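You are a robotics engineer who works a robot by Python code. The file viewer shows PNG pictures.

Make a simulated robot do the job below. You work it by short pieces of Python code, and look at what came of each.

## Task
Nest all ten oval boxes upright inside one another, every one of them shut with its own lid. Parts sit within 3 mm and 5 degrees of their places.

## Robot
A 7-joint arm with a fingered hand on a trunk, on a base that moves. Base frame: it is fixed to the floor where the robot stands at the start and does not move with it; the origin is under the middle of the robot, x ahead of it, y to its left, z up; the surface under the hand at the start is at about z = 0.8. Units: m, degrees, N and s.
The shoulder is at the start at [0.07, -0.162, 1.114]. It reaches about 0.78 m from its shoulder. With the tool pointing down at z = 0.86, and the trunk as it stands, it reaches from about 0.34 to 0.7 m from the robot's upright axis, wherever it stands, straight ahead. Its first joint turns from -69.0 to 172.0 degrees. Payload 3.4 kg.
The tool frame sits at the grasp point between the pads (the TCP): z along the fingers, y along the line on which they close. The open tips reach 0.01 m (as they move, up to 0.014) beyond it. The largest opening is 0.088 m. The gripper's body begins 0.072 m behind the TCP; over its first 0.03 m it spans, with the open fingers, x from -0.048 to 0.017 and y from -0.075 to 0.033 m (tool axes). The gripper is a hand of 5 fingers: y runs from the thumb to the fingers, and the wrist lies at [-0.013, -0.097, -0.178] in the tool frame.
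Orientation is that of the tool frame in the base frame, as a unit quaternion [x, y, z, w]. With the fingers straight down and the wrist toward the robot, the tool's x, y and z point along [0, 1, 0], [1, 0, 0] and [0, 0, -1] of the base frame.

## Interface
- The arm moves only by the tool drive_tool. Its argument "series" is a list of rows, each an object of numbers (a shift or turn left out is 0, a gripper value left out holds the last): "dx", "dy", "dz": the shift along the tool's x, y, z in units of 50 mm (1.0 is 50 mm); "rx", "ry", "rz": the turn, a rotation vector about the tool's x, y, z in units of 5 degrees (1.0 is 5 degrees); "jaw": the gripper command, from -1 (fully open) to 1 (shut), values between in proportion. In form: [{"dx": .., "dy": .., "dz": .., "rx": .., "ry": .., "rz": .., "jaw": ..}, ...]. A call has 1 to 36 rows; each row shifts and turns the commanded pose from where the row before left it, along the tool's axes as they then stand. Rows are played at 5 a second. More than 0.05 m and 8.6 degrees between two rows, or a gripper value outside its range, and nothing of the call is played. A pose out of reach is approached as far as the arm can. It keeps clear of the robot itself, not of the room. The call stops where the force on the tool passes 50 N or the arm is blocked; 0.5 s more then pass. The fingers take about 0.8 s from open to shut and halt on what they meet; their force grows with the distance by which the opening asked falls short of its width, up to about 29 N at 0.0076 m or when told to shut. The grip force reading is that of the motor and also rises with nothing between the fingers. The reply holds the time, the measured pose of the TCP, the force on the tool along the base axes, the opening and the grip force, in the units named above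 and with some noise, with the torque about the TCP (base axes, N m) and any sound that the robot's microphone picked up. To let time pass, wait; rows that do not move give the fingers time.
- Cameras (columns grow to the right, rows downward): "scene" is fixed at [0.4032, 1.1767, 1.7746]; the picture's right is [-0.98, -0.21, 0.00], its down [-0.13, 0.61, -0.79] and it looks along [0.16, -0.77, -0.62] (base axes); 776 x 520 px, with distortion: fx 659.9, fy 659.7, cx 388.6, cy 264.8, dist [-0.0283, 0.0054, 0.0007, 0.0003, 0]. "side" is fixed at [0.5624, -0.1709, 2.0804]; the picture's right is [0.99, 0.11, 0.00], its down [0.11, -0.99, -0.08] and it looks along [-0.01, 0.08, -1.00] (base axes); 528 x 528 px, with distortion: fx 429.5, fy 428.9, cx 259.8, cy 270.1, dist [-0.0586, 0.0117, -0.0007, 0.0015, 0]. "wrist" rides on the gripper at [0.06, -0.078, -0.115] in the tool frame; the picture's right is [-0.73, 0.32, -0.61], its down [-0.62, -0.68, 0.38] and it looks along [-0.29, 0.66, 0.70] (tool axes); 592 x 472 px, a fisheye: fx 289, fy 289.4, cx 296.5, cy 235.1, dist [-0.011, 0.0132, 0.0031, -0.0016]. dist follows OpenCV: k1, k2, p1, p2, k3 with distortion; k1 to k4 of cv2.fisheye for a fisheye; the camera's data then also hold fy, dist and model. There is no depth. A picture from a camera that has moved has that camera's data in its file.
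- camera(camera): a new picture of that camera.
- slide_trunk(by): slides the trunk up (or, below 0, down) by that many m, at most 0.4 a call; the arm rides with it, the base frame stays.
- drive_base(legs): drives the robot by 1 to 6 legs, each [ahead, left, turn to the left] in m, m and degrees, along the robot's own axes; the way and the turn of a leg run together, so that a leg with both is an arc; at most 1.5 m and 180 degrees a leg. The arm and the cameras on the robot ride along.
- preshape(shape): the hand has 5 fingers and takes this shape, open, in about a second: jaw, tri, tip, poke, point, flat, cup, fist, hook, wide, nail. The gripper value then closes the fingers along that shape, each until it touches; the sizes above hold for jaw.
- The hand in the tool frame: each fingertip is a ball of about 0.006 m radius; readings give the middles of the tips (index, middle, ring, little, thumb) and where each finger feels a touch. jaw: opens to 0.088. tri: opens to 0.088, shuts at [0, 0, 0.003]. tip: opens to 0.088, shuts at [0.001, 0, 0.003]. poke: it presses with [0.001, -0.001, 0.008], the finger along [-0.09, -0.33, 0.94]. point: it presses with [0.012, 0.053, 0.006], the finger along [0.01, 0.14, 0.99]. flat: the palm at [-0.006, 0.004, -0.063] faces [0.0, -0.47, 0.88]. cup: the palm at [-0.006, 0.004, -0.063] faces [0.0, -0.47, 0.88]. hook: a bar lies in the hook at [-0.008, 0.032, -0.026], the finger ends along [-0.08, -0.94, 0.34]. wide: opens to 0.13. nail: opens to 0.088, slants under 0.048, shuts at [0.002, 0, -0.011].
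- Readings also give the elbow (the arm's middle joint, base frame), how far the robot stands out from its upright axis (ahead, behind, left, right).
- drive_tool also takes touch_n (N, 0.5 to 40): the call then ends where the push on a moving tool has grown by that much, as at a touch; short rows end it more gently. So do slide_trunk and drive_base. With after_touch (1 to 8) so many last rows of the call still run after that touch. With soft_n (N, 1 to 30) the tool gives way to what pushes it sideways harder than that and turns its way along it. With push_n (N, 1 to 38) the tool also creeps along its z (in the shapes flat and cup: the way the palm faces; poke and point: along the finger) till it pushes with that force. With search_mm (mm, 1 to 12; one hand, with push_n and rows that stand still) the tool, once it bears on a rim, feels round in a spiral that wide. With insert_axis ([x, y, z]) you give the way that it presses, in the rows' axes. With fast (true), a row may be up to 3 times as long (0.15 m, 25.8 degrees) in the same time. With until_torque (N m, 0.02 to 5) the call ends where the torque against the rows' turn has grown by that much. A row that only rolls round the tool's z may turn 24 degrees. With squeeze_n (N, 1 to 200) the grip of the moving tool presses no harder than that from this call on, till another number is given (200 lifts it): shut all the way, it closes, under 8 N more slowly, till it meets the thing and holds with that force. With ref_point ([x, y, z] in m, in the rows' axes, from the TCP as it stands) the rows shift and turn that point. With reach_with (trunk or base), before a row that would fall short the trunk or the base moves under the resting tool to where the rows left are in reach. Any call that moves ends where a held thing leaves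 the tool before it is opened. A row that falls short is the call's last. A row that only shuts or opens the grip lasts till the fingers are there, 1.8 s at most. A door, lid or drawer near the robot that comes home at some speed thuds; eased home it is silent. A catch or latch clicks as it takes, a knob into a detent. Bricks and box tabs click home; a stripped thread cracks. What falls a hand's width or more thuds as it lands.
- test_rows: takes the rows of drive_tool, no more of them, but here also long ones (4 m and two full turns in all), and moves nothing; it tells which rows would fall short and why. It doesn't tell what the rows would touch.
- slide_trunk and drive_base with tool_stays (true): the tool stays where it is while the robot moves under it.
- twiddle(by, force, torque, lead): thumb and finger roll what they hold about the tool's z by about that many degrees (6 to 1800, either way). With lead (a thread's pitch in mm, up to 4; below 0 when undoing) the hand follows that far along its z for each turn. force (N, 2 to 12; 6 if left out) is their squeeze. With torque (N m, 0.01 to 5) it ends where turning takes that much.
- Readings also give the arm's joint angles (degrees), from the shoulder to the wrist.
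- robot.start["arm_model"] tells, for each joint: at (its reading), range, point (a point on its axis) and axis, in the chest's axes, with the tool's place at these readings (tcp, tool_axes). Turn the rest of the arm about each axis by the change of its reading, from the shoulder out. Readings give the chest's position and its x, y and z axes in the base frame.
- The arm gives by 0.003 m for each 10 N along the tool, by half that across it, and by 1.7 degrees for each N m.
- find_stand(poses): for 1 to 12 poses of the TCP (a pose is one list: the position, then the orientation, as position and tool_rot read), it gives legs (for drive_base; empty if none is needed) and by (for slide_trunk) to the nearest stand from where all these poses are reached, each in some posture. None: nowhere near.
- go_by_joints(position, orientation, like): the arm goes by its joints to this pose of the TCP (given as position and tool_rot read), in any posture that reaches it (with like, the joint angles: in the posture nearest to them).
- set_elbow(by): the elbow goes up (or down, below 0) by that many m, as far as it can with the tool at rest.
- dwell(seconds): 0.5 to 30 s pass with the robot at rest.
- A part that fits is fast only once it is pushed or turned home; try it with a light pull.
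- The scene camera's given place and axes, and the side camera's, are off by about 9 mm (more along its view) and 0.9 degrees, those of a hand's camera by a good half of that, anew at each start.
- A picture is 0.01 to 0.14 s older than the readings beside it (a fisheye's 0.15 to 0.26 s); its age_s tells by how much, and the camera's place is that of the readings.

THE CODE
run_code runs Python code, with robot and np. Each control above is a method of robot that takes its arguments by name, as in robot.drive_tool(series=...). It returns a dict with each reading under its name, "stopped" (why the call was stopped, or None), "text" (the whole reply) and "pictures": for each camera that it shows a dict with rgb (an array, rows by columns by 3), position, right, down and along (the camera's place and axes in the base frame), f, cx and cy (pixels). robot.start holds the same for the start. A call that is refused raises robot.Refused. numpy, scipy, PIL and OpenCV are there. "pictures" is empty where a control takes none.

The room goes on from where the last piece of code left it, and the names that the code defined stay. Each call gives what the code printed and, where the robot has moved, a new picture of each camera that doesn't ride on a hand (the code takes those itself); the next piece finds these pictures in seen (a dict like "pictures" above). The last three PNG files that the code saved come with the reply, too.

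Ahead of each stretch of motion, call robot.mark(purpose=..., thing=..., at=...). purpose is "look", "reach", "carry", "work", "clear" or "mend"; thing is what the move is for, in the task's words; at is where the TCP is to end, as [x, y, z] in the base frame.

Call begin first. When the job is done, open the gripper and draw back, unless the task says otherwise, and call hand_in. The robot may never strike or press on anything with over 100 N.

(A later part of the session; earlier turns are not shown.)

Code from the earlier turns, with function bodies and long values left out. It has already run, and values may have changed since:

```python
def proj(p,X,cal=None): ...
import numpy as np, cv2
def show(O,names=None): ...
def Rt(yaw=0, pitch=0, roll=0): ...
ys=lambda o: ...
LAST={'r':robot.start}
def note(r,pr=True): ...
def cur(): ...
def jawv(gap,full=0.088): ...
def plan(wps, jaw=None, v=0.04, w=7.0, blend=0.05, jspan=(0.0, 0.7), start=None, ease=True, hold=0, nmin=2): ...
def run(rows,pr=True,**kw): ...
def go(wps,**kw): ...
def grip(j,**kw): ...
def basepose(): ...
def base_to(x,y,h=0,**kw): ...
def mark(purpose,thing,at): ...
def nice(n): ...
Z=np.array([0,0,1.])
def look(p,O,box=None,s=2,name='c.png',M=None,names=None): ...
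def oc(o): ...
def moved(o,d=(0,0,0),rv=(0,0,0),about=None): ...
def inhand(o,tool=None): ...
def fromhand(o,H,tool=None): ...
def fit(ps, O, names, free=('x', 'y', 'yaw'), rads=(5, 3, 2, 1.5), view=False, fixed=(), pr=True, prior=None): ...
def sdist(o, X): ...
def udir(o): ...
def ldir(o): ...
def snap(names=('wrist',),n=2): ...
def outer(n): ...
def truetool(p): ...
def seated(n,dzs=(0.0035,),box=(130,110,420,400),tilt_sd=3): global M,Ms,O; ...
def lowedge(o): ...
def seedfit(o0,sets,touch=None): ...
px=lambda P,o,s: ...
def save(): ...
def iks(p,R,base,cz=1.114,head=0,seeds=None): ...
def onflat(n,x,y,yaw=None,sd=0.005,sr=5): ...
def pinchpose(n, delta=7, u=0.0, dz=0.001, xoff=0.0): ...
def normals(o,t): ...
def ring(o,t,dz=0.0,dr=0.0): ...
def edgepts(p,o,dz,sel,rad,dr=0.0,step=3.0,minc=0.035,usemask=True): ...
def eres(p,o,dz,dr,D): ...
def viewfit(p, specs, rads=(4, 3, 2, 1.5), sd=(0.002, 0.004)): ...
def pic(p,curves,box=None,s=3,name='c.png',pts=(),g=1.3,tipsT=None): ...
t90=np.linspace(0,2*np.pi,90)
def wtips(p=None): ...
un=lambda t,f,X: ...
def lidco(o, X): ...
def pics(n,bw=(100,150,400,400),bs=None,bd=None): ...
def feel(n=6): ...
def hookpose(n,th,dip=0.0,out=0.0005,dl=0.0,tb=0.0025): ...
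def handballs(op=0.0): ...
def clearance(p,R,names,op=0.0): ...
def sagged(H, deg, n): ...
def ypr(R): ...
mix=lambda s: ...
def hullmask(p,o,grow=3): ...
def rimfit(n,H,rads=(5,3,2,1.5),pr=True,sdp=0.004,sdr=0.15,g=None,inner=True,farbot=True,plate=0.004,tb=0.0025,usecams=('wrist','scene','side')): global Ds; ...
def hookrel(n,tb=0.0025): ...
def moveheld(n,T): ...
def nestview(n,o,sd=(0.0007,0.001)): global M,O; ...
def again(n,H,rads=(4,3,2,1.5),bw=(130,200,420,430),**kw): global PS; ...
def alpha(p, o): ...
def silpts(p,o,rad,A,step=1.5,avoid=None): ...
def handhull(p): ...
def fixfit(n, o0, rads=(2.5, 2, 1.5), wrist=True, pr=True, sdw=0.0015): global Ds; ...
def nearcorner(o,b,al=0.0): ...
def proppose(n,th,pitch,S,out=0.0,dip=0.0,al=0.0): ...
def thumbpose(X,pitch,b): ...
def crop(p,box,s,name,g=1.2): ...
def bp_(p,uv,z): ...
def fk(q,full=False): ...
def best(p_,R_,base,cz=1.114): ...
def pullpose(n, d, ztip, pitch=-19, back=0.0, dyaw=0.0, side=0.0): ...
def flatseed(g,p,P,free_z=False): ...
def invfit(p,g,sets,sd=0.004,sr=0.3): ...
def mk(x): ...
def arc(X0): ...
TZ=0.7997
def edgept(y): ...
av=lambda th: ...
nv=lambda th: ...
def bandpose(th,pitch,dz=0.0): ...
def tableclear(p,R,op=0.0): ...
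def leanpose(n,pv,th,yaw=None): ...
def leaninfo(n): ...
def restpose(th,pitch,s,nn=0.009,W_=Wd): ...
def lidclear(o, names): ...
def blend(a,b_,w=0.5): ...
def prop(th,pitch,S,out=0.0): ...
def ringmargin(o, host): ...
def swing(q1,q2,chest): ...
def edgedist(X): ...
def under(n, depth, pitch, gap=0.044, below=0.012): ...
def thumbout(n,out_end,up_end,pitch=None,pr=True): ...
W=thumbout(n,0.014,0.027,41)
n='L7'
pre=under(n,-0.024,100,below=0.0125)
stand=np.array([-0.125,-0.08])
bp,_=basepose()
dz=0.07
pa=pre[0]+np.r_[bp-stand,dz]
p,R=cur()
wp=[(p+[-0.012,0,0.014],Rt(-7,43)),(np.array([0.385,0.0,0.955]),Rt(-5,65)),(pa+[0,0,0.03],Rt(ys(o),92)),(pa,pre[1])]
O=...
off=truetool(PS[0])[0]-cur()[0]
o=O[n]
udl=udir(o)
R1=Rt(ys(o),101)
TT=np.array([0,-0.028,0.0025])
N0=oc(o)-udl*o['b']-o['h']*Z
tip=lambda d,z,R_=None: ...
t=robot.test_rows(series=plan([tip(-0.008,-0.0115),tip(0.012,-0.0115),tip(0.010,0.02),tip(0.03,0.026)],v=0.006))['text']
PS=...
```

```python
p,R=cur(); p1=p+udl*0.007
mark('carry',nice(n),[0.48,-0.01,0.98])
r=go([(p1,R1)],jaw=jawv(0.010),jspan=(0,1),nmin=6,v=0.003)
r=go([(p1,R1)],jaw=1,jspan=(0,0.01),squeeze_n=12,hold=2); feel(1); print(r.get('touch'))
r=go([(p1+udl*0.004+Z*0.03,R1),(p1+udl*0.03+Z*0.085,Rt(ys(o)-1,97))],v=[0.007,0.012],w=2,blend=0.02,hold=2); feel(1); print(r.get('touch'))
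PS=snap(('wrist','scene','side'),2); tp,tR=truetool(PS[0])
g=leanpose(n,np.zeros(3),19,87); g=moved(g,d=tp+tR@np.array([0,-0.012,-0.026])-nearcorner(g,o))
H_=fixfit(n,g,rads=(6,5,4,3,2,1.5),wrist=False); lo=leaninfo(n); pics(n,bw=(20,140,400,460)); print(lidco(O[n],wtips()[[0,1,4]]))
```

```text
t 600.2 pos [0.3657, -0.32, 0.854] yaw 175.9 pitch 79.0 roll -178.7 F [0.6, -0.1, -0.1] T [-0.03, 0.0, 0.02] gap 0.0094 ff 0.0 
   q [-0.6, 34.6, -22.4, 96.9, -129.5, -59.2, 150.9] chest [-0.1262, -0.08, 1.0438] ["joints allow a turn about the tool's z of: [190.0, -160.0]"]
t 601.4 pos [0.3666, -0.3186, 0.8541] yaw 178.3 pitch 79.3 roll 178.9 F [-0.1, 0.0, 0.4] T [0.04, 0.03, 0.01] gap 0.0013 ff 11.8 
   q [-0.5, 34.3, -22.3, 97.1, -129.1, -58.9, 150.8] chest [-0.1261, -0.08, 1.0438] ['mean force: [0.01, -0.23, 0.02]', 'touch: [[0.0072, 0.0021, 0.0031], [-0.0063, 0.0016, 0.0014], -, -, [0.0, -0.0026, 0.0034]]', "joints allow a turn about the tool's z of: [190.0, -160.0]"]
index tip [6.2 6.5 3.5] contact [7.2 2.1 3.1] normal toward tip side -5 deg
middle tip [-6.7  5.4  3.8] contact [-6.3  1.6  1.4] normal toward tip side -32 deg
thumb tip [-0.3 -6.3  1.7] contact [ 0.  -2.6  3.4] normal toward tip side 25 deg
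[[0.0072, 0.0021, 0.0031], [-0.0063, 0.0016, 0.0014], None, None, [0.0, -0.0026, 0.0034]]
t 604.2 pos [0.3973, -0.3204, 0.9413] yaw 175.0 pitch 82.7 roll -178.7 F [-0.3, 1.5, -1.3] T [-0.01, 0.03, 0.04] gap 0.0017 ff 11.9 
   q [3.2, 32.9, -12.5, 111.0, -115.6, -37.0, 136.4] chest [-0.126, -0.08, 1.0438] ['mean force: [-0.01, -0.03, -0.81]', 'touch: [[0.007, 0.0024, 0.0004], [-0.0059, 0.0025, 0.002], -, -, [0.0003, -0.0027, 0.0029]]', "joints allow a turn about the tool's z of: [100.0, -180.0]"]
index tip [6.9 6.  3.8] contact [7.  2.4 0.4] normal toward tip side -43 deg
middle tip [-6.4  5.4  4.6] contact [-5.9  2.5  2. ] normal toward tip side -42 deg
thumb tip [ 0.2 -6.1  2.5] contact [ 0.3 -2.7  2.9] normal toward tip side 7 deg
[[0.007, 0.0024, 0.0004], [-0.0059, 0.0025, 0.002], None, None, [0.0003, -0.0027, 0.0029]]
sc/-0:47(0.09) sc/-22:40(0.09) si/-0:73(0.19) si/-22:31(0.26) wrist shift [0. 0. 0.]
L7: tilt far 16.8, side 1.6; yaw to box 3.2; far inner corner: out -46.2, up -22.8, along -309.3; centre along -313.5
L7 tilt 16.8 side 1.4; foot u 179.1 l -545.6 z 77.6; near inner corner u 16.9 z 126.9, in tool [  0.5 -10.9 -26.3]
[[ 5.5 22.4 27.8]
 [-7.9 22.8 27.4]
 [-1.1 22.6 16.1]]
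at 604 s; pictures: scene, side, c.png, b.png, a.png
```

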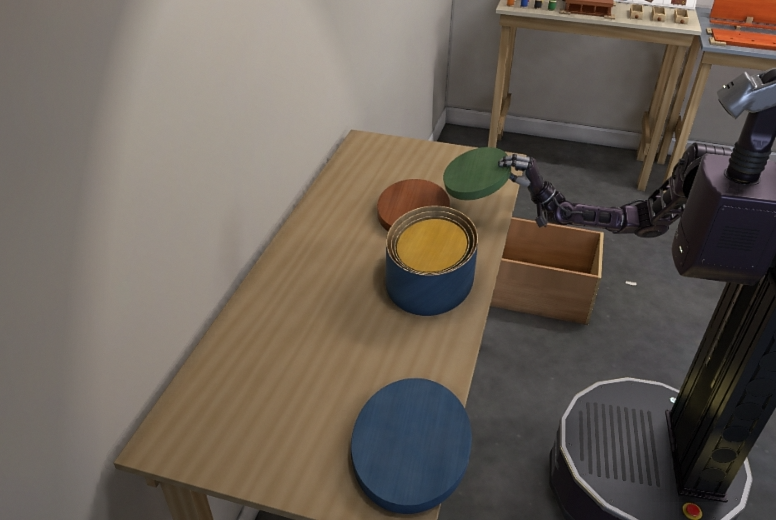

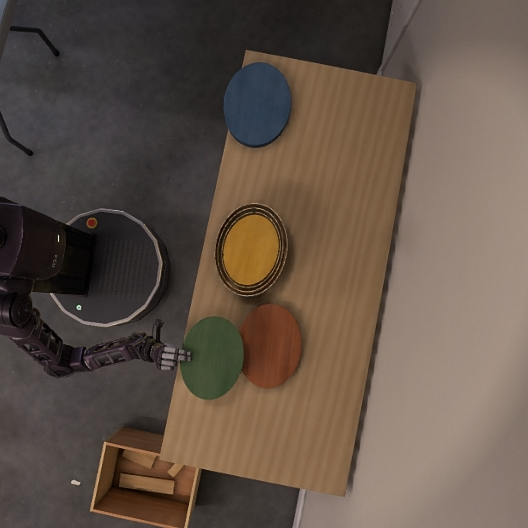

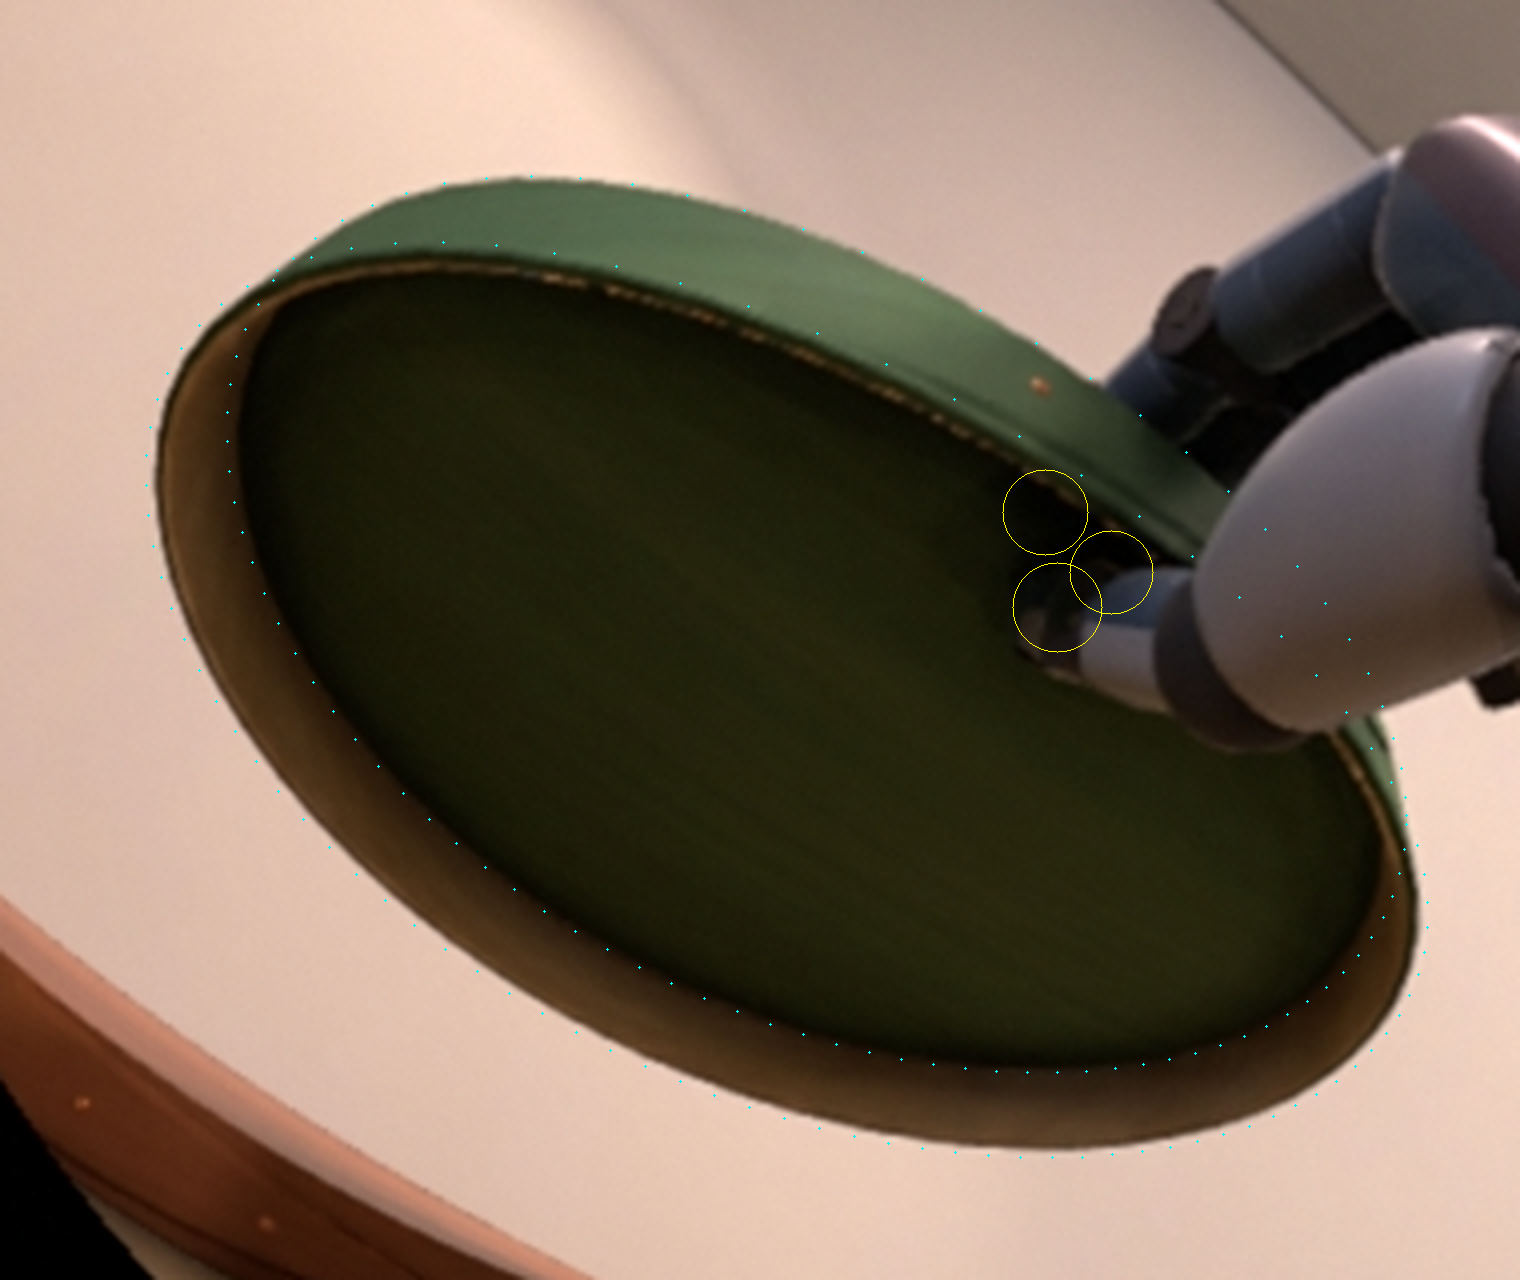

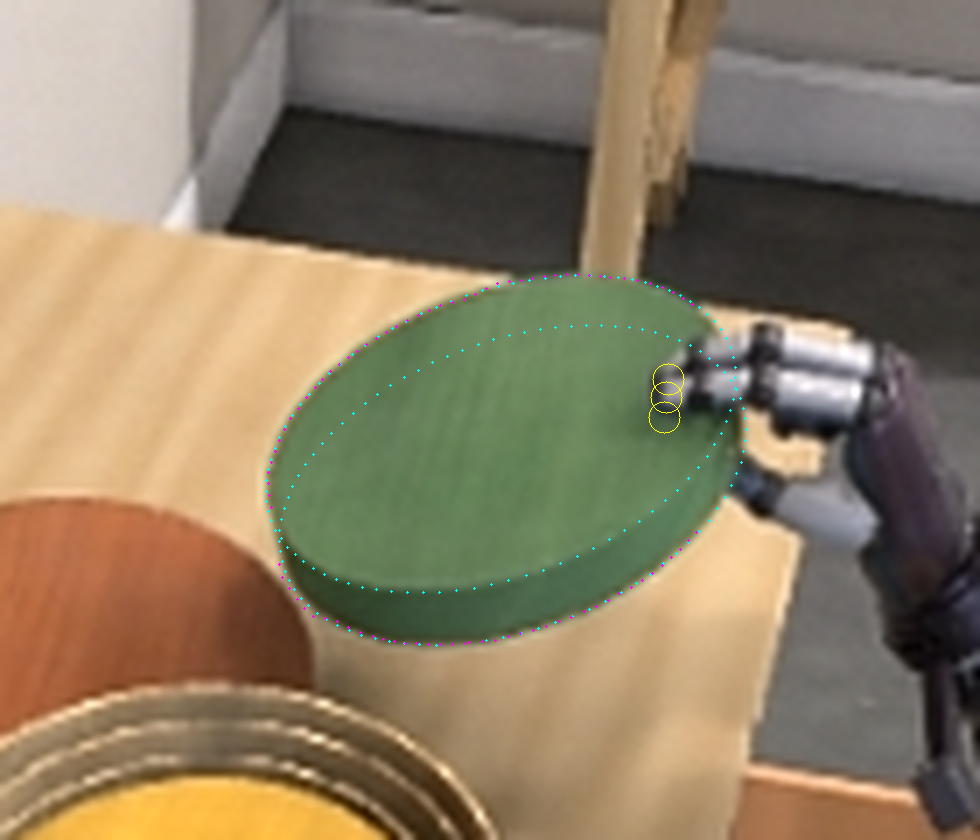

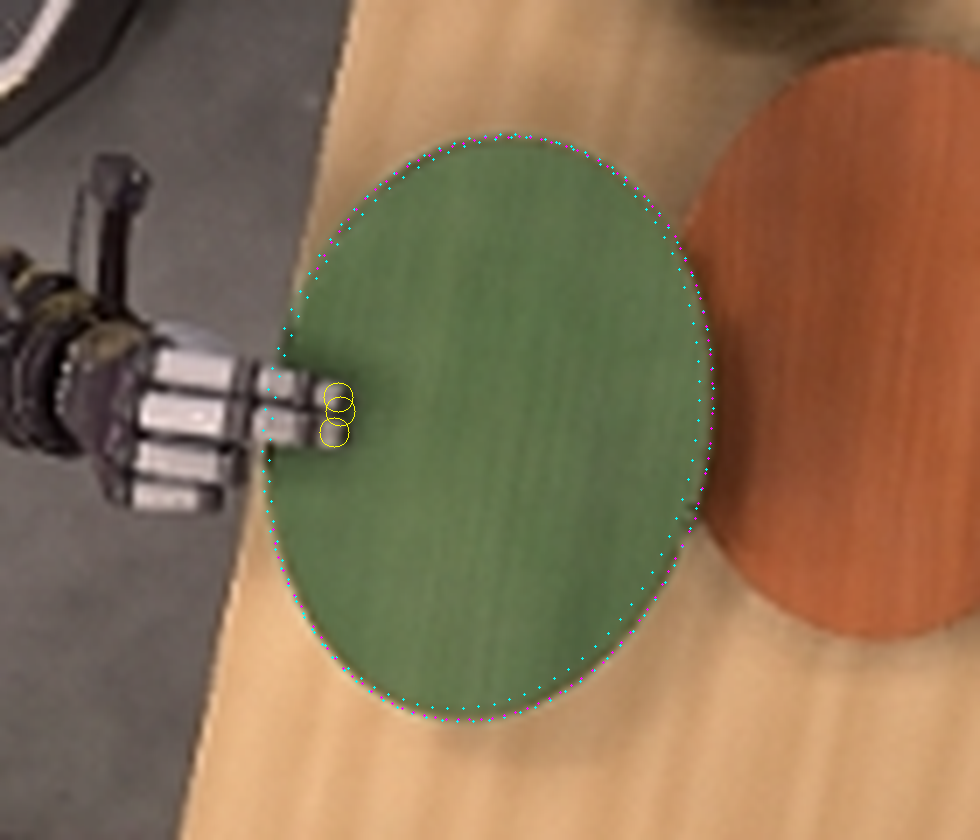

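```python
O[n]['h']=0.0222; HL=inhand(O[n],truetool(PS[0])); b=O['B7']; ud=udir(b); nest=['B7']+outer(n); p,R=cur()
for th in (18,20,22,24):
    T_=hookpose(n,th,dip=-0.001,out=0); pT,RT=moveheld(n,T_); print(th,np.round(pT,4),ypr(RT),clearance(pT,RT,nest),lidclear(T_,nest[:3]))
T_=hookpose(n,22,dip=-0.001,out=0); pT,RT=moveheld(n,T_)
pa=np.array([pT[0]-0.003,p[1],pT[2]+0.042])
t=robot.test_rows(series=plan([(pa,RT),(pa-Z*0.042,RT),(pa-Z*0.08-ud*0.02,Rt(-5,43))]))['text']; print(t[:300])
if t.startswith('every row is in reach'):
    mark('carry',nice(n),pT)
    r=go([(pa,RT)],v=0.018,w=2.5); feel(1)
    bp,_=basepose(); p,R=cur(); base_to(bp[0]+pT[0]-0.003-p[0],bp[1]+pT[1]-p[1]); feel(1)
    r=go([(pT-ud*0.003+Z*0.015,RT)],v=0.008,w=2,hold=2)
    PS=snap(('wrist','scene','side'),3)
    g=fromhand(O[n],HL,truetool(PS[0])); O[n]=g; hookrel(n)
    H_=fixfit(n,g,rads=(3,2,1.5,1.2),wrist=False); o3=dict(O[n]); H_=fixfit(n,o3,rads=(2,1.5,1.2),wrist=True); o2=dict(O[n]); pics(n,bw=(20,140,400,460))
```

```text
18 [ 0.474  -0.01    0.9684] tool z: heading -7, dip -6; x-axis rise 0 (0.0129, 'B9', [0.0, -0.026, -0.059]) {'B7': np.float64(1.0), 'B8': np.float64(1.0), 'B9': np.float64(9.3)}
20 [ 0.4764 -0.0102  0.973 ] tool z: heading -7, dip -4; x-axis rise 0 (0.0182, 'B9', [-0.004, -0.036, -0.081]) {'B7': np.float64(1.0), 'B8': np.float64(0.8), 'B9': np.float64(8.7)}
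22 [ 0.4789 -0.0105  0.9776] tool z: heading -7, dip -2; x-axis rise 0 (0.021, 'B9', [-0.006, -0.041, -0.086]) {'B7': np.float64(0.9), 'B8': np.float64(0.6), 'B9': np.float64(8.2)}
24 [ 0.4816 -0.0107  0.9821] tool z: heading -7, dip -0; x-axis rise 0 (0.0239, 'B9', [-0.008, -0.046, -0.091]) {'B7': np.float64(0.9), 'B8': np.float64(0.4), 'B9': np.float64(7.7)}
every row is in reach
fingertips at the last pose, as now bent (base frame): [[0.462, -0.312, 0.94], [0.461, -0.325, 0.938], [0.413, -0.336, 0.975], [0.408, -0.345, 0.978], [0.452, -0.318, 0.932]]
t 606.8 pos [0.4753, -0.3208, 1.0165] yaw -169.5 pitch 88.1 roll 162.4 F [0.1, 0.4, -0.9] T [0.01, 0.01, 0.02] gap 0.0013 ff 12.3 
   q [21.4, 18.5, -3.1, 107.5, -81.0, -14.0, 93.9] chest [-0.1251, -0.0803, 1.0436] ['touch: [[0.0084, 0.0013, 0.0007], [-0.0038, 0.0016, 0.0018], -, -, [0.0003, -0.0033, 0.0029]]', "joints allow a turn about the tool's z of: [70.0, -80.0]"]
index tip [9.  5.8 2.8] contact [8.4 1.3 0.7] normal toward tip side -25 deg
middle tip [-4.8  4.6  3.4] contact [-3.8  1.6  1.8] normal toward tip side -28 deg
thumb tip [ 0.  -7.4  2. ] contact [ 0.3 -3.3  2.9] normal toward tip side 12 deg
t 609.2 pos [0.4763, -0.0103, 1.0169] yaw -169.5 pitch 88.1 roll 162.4 F [-0.6, -1.0, -0.3] T [0.01, 0.03, 0.0] gap 0.0019 ff 12.0 
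   q [21.4, 18.4, -3.1, 107.5, -81.0, -14.0, 93.9] chest [-0.1228, 0.2304, 1.0434] ['touch: [[0.0079, 0.0029, 0.0022], [-0.0073, 0.0024, 0.0019], -, -, [-0.0002, -0.0026, 0.0036]]']
index tip [9.  5.8 2.8] contact [7.9 2.9 2.2] normal toward tip side -12 deg
middle tip [-7.9  5.6  2.7] contact [-7.3  2.4  1.9] normal toward tip side -14 deg
thumb tip [ 0.7 -6.1  2.3] contact [-0.2 -2.6  3.6] normal toward tip side 20 deg
t 610.7 pos [0.4767, -0.0095, 0.9934] yaw -177.7 pitch 87.7 roll 170.8 F [0.0, -0.3, -0.3] T [-0.01, 0.04, 0.0] gap 0.0005 ff 11.6 
   q [19.3, 20.7, -6.1, 104.7, -99.2, -18.2, 113.5] chest [-0.1229, 0.2303, 1.0434] ['mean force: [0.17, -0.44, -0.11]', 'touch: [[0.008, 0.0017, 0.0009], [-0.0048, 0.0013, 0.0032], -, -, [0.0005, -0.0037, 0.004]]', "joints allow a turn about the tool's z of: [60.0, -230.0]"]
L7: tilt far 21.9, side 0.0; yaw to box 0.0; far inner corner: out -1.5, up 18.2, along 0.4; centre along 0.4
sc/-0:40(0.04) sc/-22:44(0.05) si/-0:70(0.15) si/-22:39(0.11) wrist shift [0. 0. 0.]
L7: tilt far 21.3, side -3.6; yaw to box -0.4; far inner corner: out -1.0, up 19.4, along 2.2; centre along 1.8
sc/-0:40(0.04) sc/-22:44(0.06) si/-0:70(0.16) si/-22:39(0.11) wr/0:50(0.13) wr/-22:70(0.17) wr/-4:43(0.76) wrist shift [-3.2 -1.5 -3.1]
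L7: tilt far 21.2, side -3.5; yaw to box -0.5; far inner corner: out -0.9, up 19.4, along 2.0; centre along 1.8
at 611 s; pictures: scene, side, c.png, b.png, a.png
```

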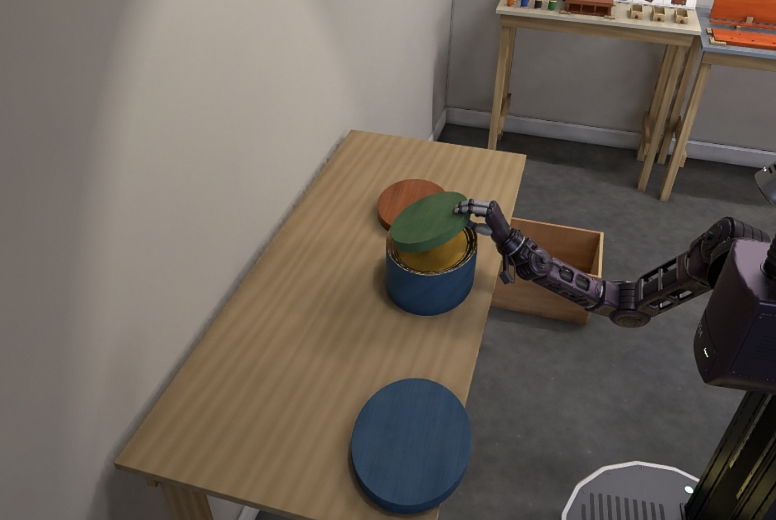

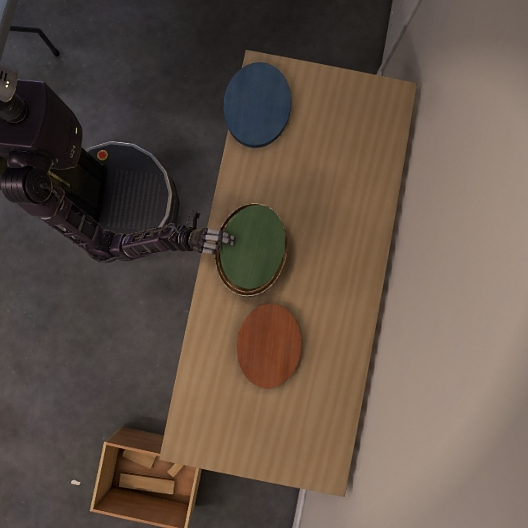

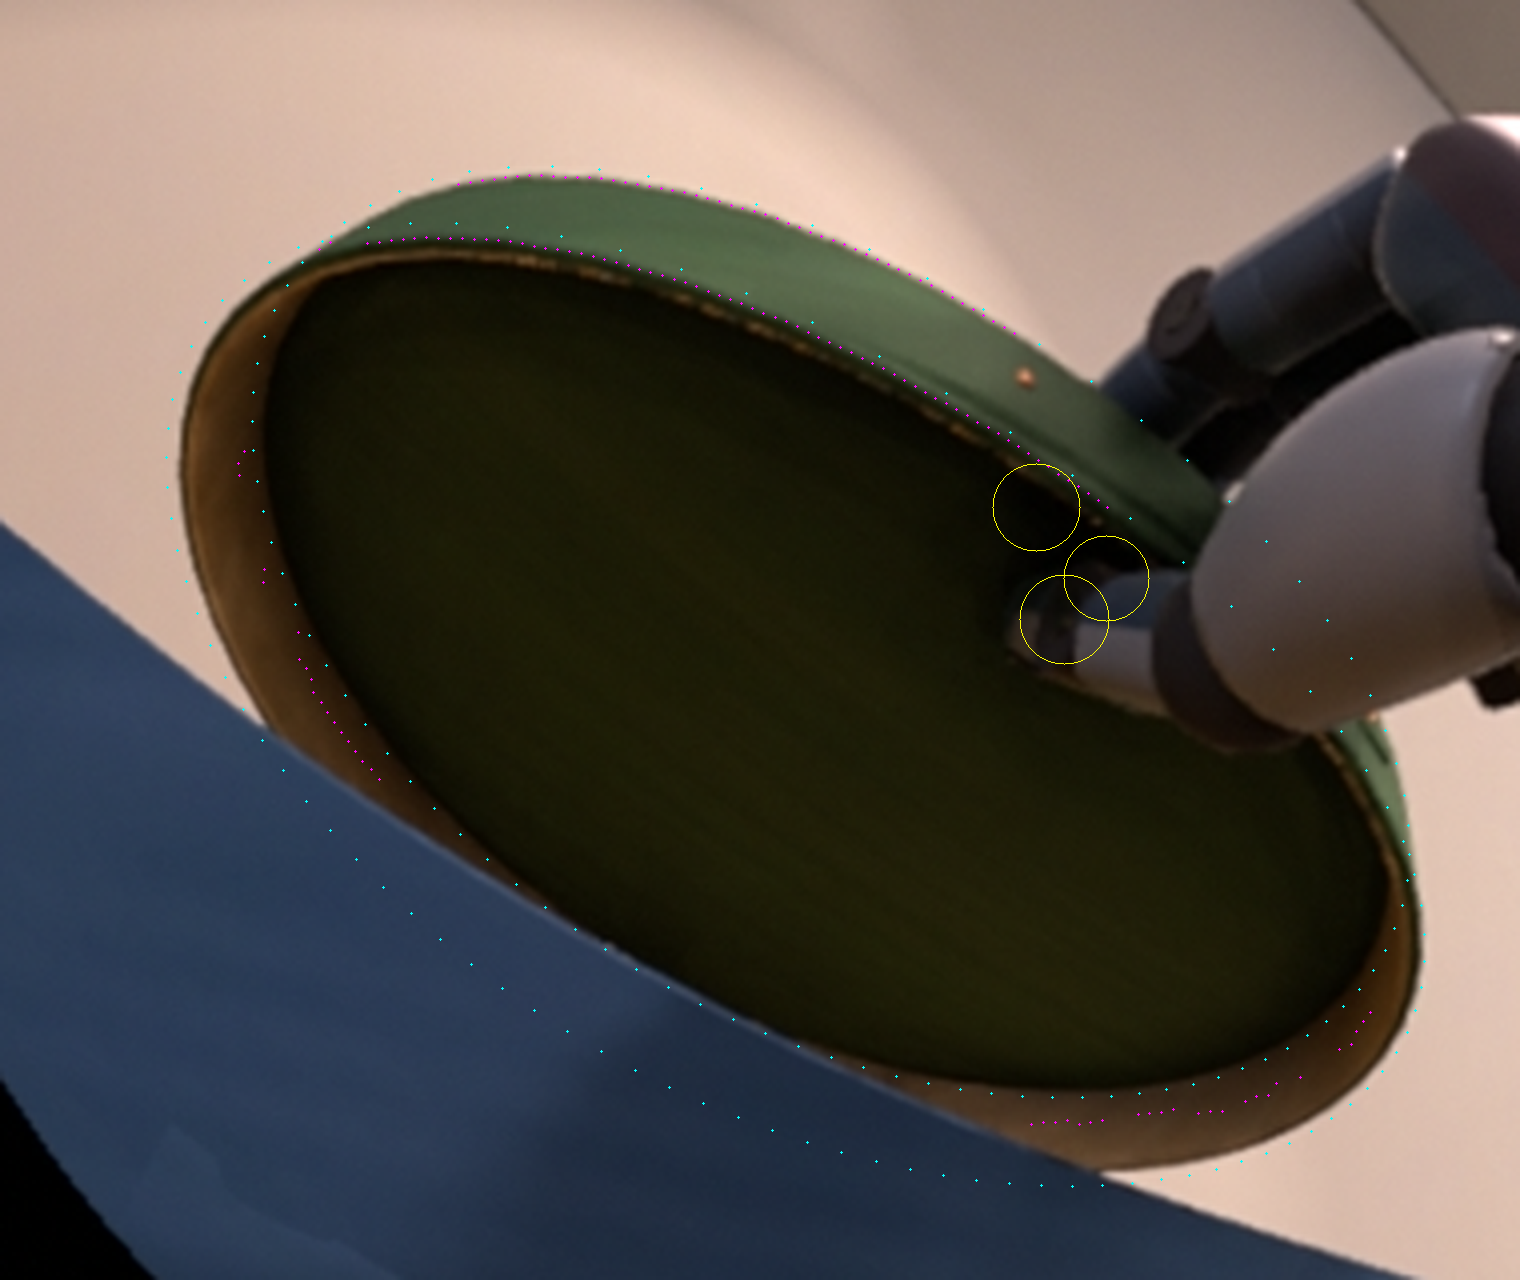

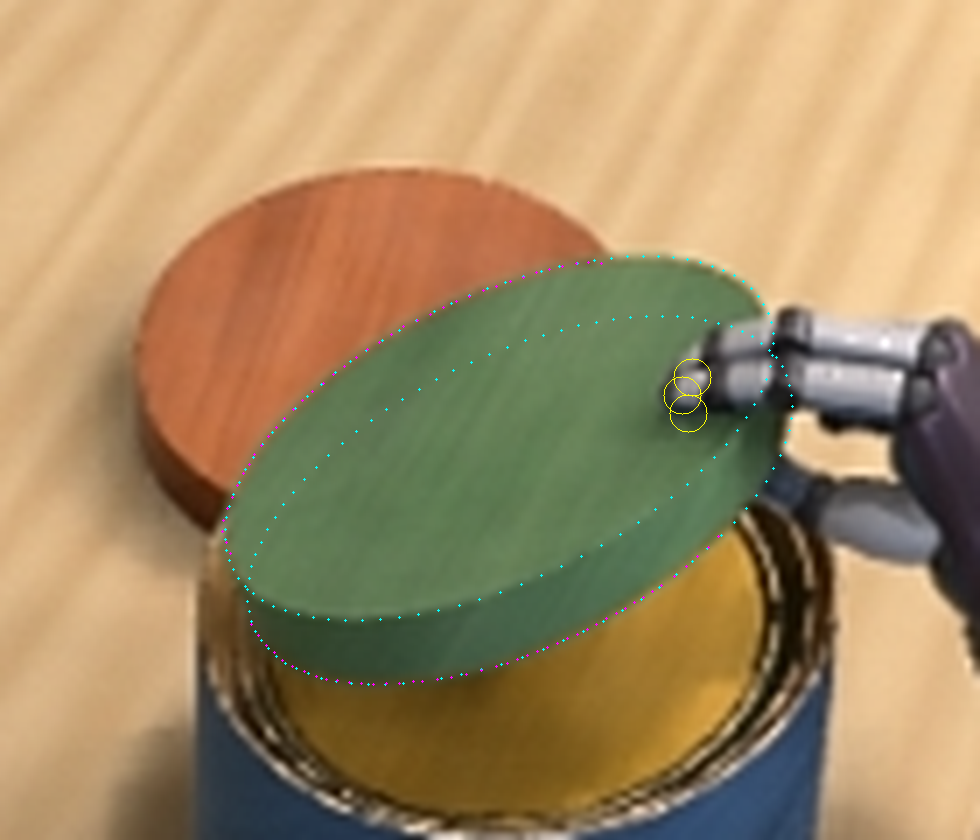

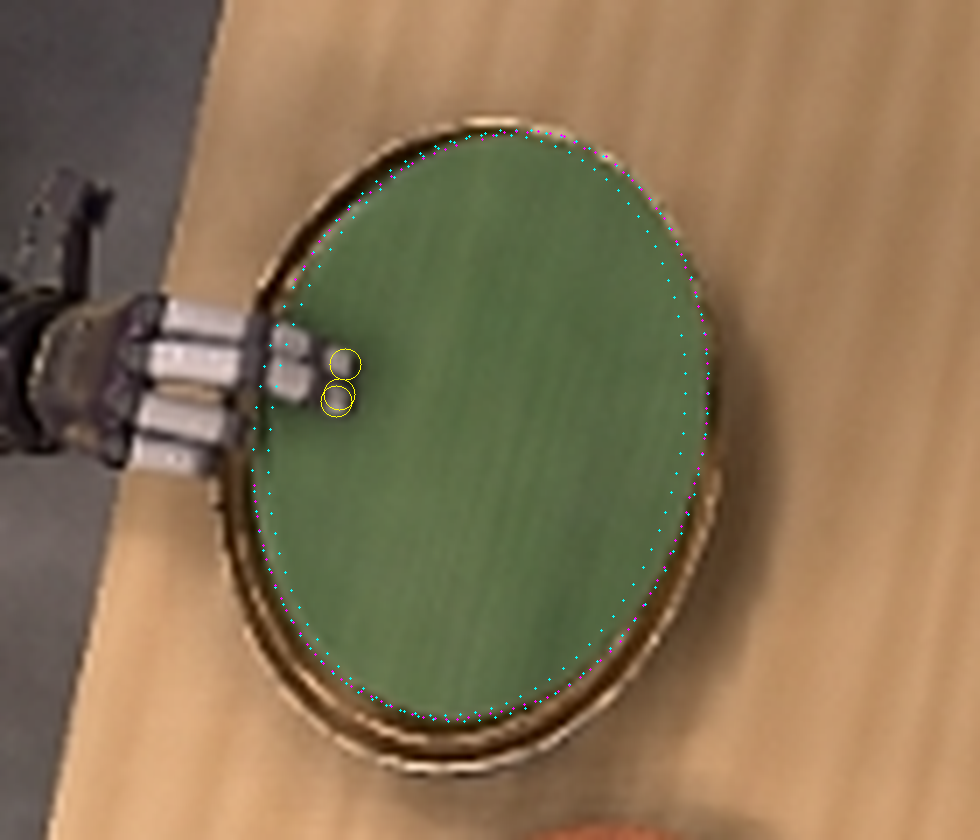

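```python
O[n]=blend(o2,o3,0.5); HL=inhand(O[n],truetool(PS[0]))
T_=hookpose(n,19.5,dip=-0.0005,out=0.0); pT,RT=moveheld(n,T_); print(ypr(RT),clearance(pT,RT,nest),lidclear(T_,nest[:3]))
mark('carry',nice(n),pT)
r=go([(pT+[0,0,0.007]-ud*0.0005,RT),(pT,RT)],v=[0.004,0.003],w=1.5,blend=0.003,hold=3,touch_n=3); feel(1)
PS=snap(('wrist','scene','side'),3)
g=fromhand(O[n],HL,truetool(PS[0])); O[n]=g; hookrel(n); H_=fixfit(n,g,rads=(2,1.5,1.2),wrist=False); pics(n,bw=(20,140,400,460)); print(lidclear(O[n],nest))
```

```text
tool z: heading -6, dip -4; x-axis rise -3 (0.0168, 'B9', [0.0, -0.026, -0.059]) {'B7': np.float64(0.6), 'B8': np.float64(0.8), 'B9': np.float64(8.7)}
t 613.1 pos [0.4738, -0.0102, 0.9707] yaw 135.8 pitch 84.9 roll -141.5 F [-0.4, 1.1, -0.3] T [0.03, 0.02, 0.03] gap 0.0005 ff 11.9 
   q [18.6, 28.8, -13.7, 101.0, -109.2, -26.9, 127.5] chest [-0.1229, 0.2301, 1.0434] ['mean force: [0.03, 0.15, -0.96]', 'touch: [[0.0078, 0.0025, 0.0015], [-0.0046, 0.0008, 0.0027], -, -, [0.001, -0.0038, 0.004]]', "joints allow a turn about the tool's z of: [80.0, -220.0]"]
index tip [9.  5.8 2.8] contact [7.8 2.5 1.5] normal toward tip side -22 deg
middle tip [-4.9  3.6  2.8] contact [-4.6  0.8  2.7] normal toward tip side -2 deg
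thumb tip [-0.8 -6.6  1.7] contact [ 1.  -3.8  4. ] normal toward tip side 39 deg
L7: tilt far 19.5, side 0.2; yaw to box 0.0; far inner corner: out -2.0, up -1.0, along -0.1; centre along -0.1
sc/-0:42(0.08) sc/-22:39(0.07) si/-0:70(0.16) si/-22:39(0.12) wrist shift [0. 0. 0.]
L7: tilt far 20.0, side 0.1; yaw to box 1.2; far inner corner: out -1.3, up 0.1, along 1.3; centre along -0.3
{'B7': np.float64(-0.1), 'B8': np.float64(2.1), 'B9': np.float64(9.7)}
at 613 s; pictures: scene, side, c.png, b.png, a.png
```

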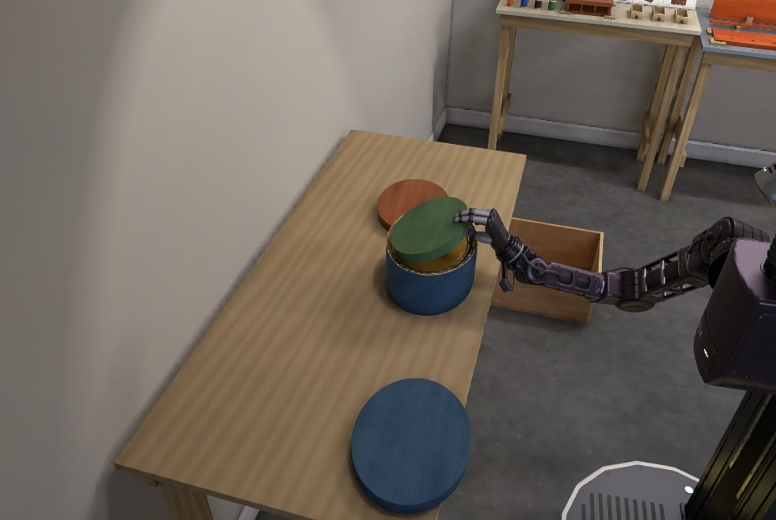

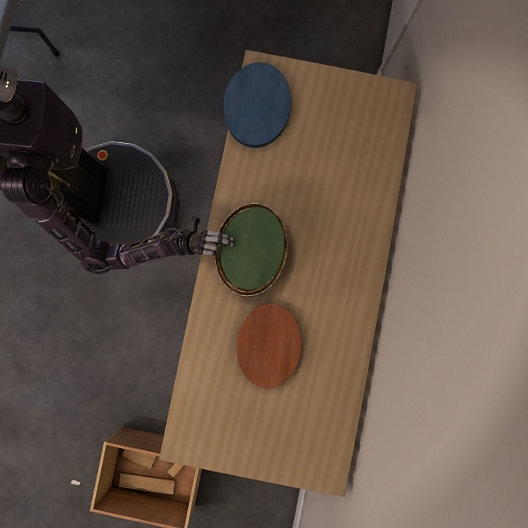

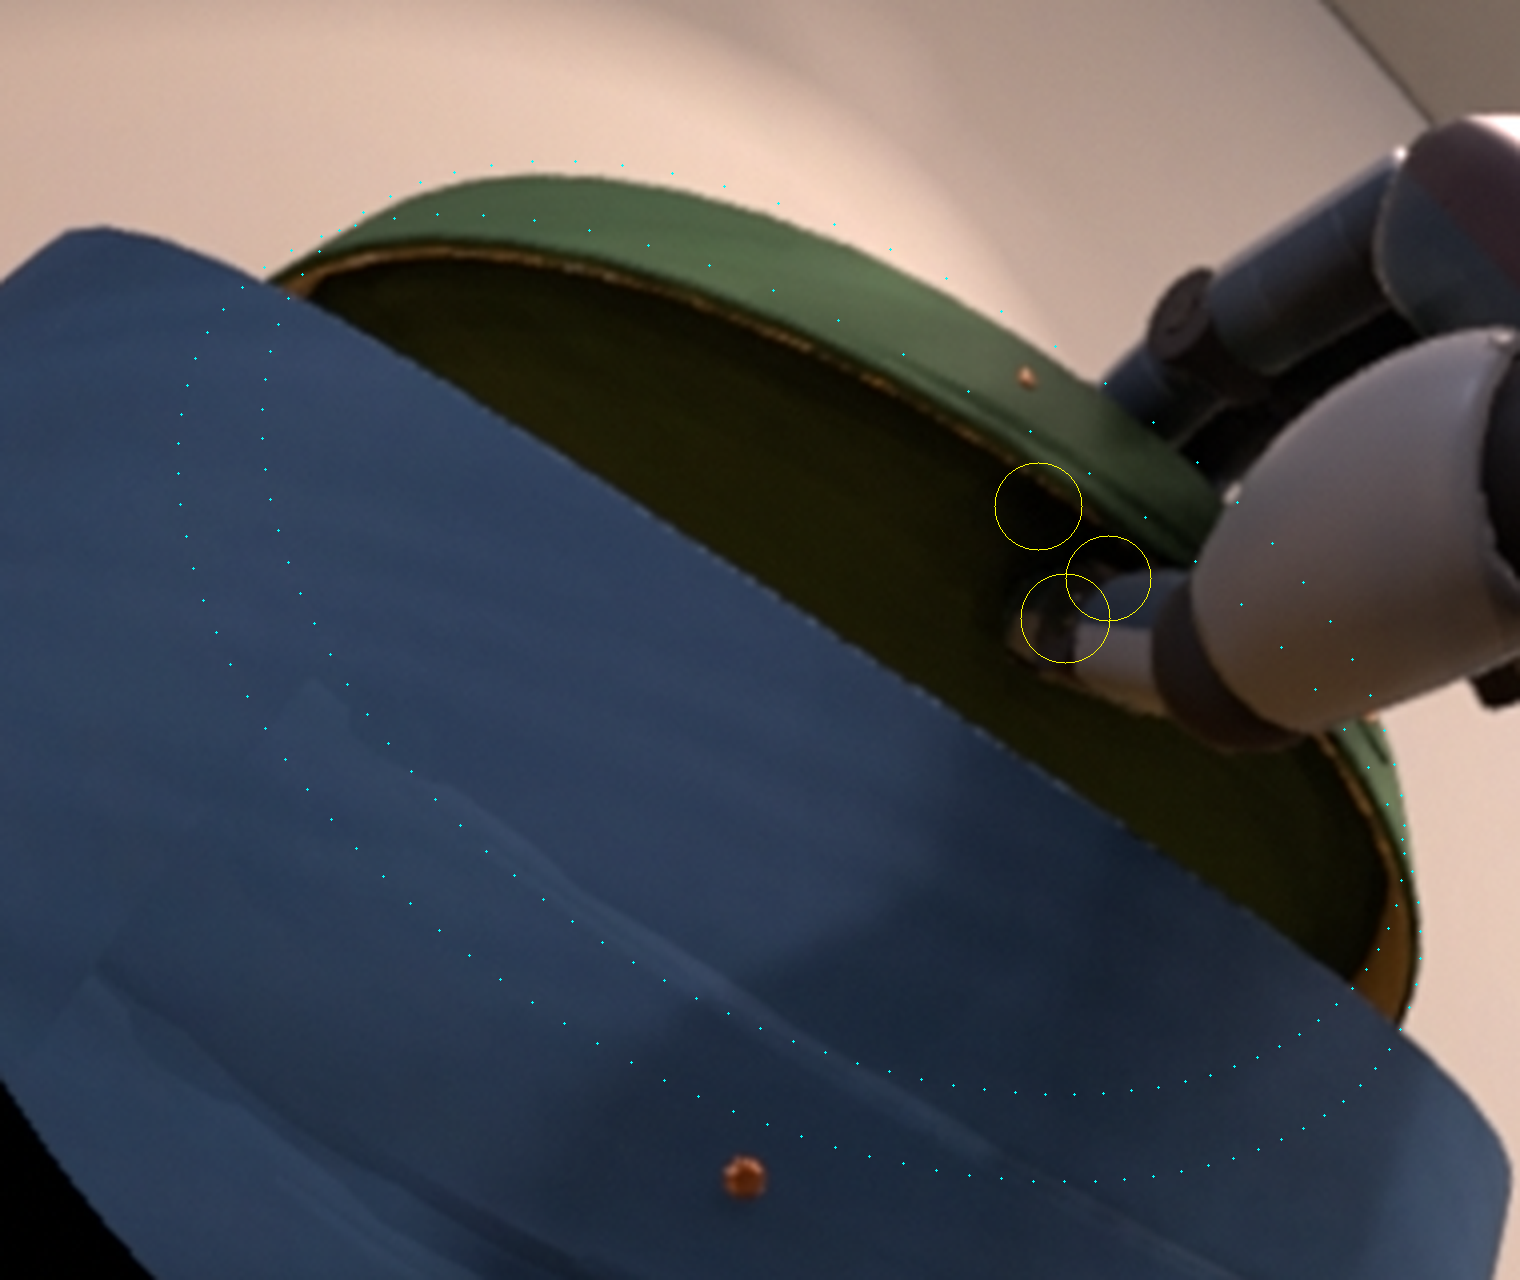

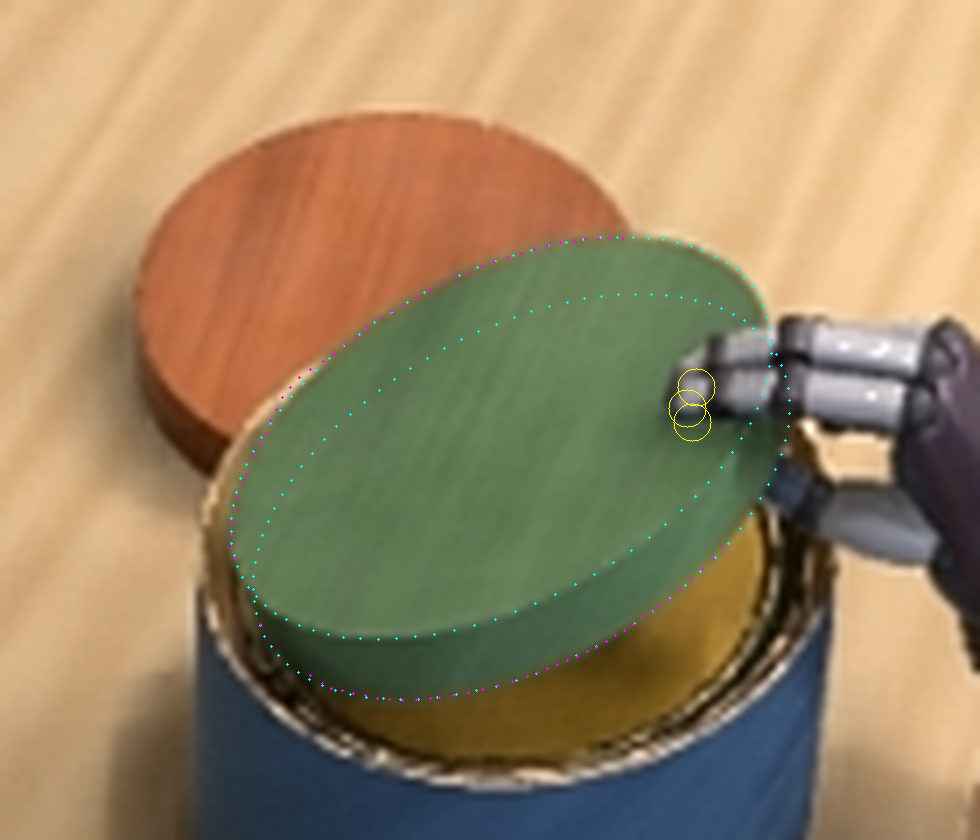

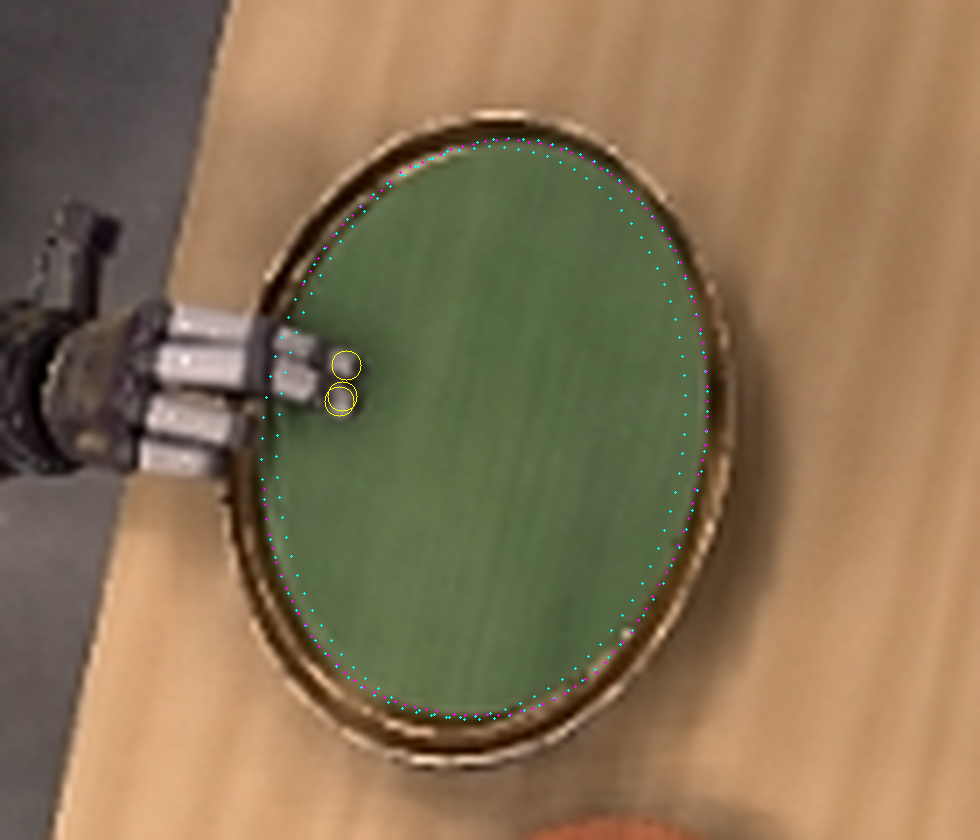

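```python
import inspect
print(n, cur()[0], ypr(cur()[1]))
```

```text
L7 [ 0.4738 -0.0102  0.9707] tool z: heading -6, dip -4; x-axis rise -3
at 613 s; pictures: none, as the robot has not moved
```

```python
b=O['B7']; ud=udir(b); nest=['B7','B8','B9']
p,R=cur(); tp,tR=truetool(PS[0]); off=tp-p; print('off',off)
S0=tR.T@(nearcorner(O[n],b)-tp); print('S0',S0)
al=0.5*(nearcorner(O[n],b)-oc(b))@ldir(b)-S0[0]; print('al',al)
print(LAST['r']['fingertips'], LAST['r'].get('opening'))
hookrel(n)
print('near corner height over rim',nearcorner(O[n],b)[2]-b['z'])
for th,pt,S,out in [(19.5,74,(0,-0.0245,S0[2]),0),(15,58,(0,-0.0255,-0.021),0),(10.5,45,(0,-0.0245,-0.0145),0.0003)]:
    p_,R_=prop(th,pt,S,out); print(th,pt,np.round(p_,4),np.round(p_-p,4),clearance(p_+off,R_,nest,0.019), nearcorner(hookpose(n,th),b)[2]-b['z'])
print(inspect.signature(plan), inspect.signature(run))
```

```text
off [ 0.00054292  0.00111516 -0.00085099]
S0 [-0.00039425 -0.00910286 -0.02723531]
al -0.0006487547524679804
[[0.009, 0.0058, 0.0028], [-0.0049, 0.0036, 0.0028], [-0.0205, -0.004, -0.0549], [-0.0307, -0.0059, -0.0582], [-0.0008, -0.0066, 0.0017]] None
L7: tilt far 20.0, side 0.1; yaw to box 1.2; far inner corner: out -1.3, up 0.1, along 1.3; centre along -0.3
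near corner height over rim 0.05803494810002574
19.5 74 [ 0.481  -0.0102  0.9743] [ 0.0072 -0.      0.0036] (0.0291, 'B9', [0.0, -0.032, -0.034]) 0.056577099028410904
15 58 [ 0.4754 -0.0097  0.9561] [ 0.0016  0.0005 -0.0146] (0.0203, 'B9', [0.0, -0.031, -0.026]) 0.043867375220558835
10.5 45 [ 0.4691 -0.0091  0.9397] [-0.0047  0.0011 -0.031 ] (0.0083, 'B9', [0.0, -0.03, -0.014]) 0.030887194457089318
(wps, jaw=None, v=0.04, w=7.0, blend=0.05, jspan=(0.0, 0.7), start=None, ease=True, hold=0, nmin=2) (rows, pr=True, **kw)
at 613 s; pictures: none, as the robot has not moved
```

```python
mark('carry',nice(n),prop(10.5,45,(0,-0.0245,-0.0145),0.0003)[0])
p,R=cur()
r=go([(p+ud*0.0016-Z*0.0007,R)],v=0.003,touch_n=4)
r=grip(1,squeeze_n=3)
r=go([prop(19.5,74,(0,-0.0245,-0.027),0.0003)],jaw=jawv(0.035),jspan=(0,1),nmin=7,v=0.004,w=2.5)
r=go([prop(15,58,(0,-0.0255,-0.022),0.0003),prop(10.5,45,(0,-0.0245,-0.0150),0.0005)],v=0.005,w=3,blend=0.006,hold=3)
PS=snap(('wrist','scene','side'),n) if False else None
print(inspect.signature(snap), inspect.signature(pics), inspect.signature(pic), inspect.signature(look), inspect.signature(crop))
```

```text
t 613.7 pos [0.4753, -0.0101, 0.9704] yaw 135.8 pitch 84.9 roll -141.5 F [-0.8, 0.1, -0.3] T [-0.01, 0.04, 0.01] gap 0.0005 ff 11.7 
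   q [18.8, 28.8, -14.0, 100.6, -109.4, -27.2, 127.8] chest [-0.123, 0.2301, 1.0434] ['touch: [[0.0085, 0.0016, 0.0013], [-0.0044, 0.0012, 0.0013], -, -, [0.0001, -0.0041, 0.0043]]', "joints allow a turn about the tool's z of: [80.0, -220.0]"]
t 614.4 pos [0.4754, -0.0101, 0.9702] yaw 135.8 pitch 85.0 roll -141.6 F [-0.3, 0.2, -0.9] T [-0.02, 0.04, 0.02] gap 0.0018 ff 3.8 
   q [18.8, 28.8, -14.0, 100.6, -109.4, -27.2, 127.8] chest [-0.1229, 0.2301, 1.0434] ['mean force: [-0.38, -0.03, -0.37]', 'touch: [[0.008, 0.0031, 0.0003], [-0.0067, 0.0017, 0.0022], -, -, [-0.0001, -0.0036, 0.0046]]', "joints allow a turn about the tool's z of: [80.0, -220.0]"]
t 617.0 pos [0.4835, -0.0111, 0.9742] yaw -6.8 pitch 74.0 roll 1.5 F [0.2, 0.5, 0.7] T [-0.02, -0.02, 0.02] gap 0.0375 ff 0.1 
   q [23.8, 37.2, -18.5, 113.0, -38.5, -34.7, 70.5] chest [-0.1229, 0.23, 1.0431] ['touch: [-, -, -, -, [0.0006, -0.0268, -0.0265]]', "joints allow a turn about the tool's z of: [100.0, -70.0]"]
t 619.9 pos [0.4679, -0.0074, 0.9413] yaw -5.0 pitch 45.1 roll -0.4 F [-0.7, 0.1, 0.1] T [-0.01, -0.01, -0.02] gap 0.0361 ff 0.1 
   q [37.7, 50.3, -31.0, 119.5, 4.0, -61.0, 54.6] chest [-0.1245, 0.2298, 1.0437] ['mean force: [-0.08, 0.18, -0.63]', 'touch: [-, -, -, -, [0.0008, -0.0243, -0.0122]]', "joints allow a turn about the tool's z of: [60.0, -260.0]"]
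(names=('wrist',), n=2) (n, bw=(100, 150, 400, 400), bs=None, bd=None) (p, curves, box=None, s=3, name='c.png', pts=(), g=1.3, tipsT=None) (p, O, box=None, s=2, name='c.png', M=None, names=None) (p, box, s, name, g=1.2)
at 620 s; pictures: scene, side
```

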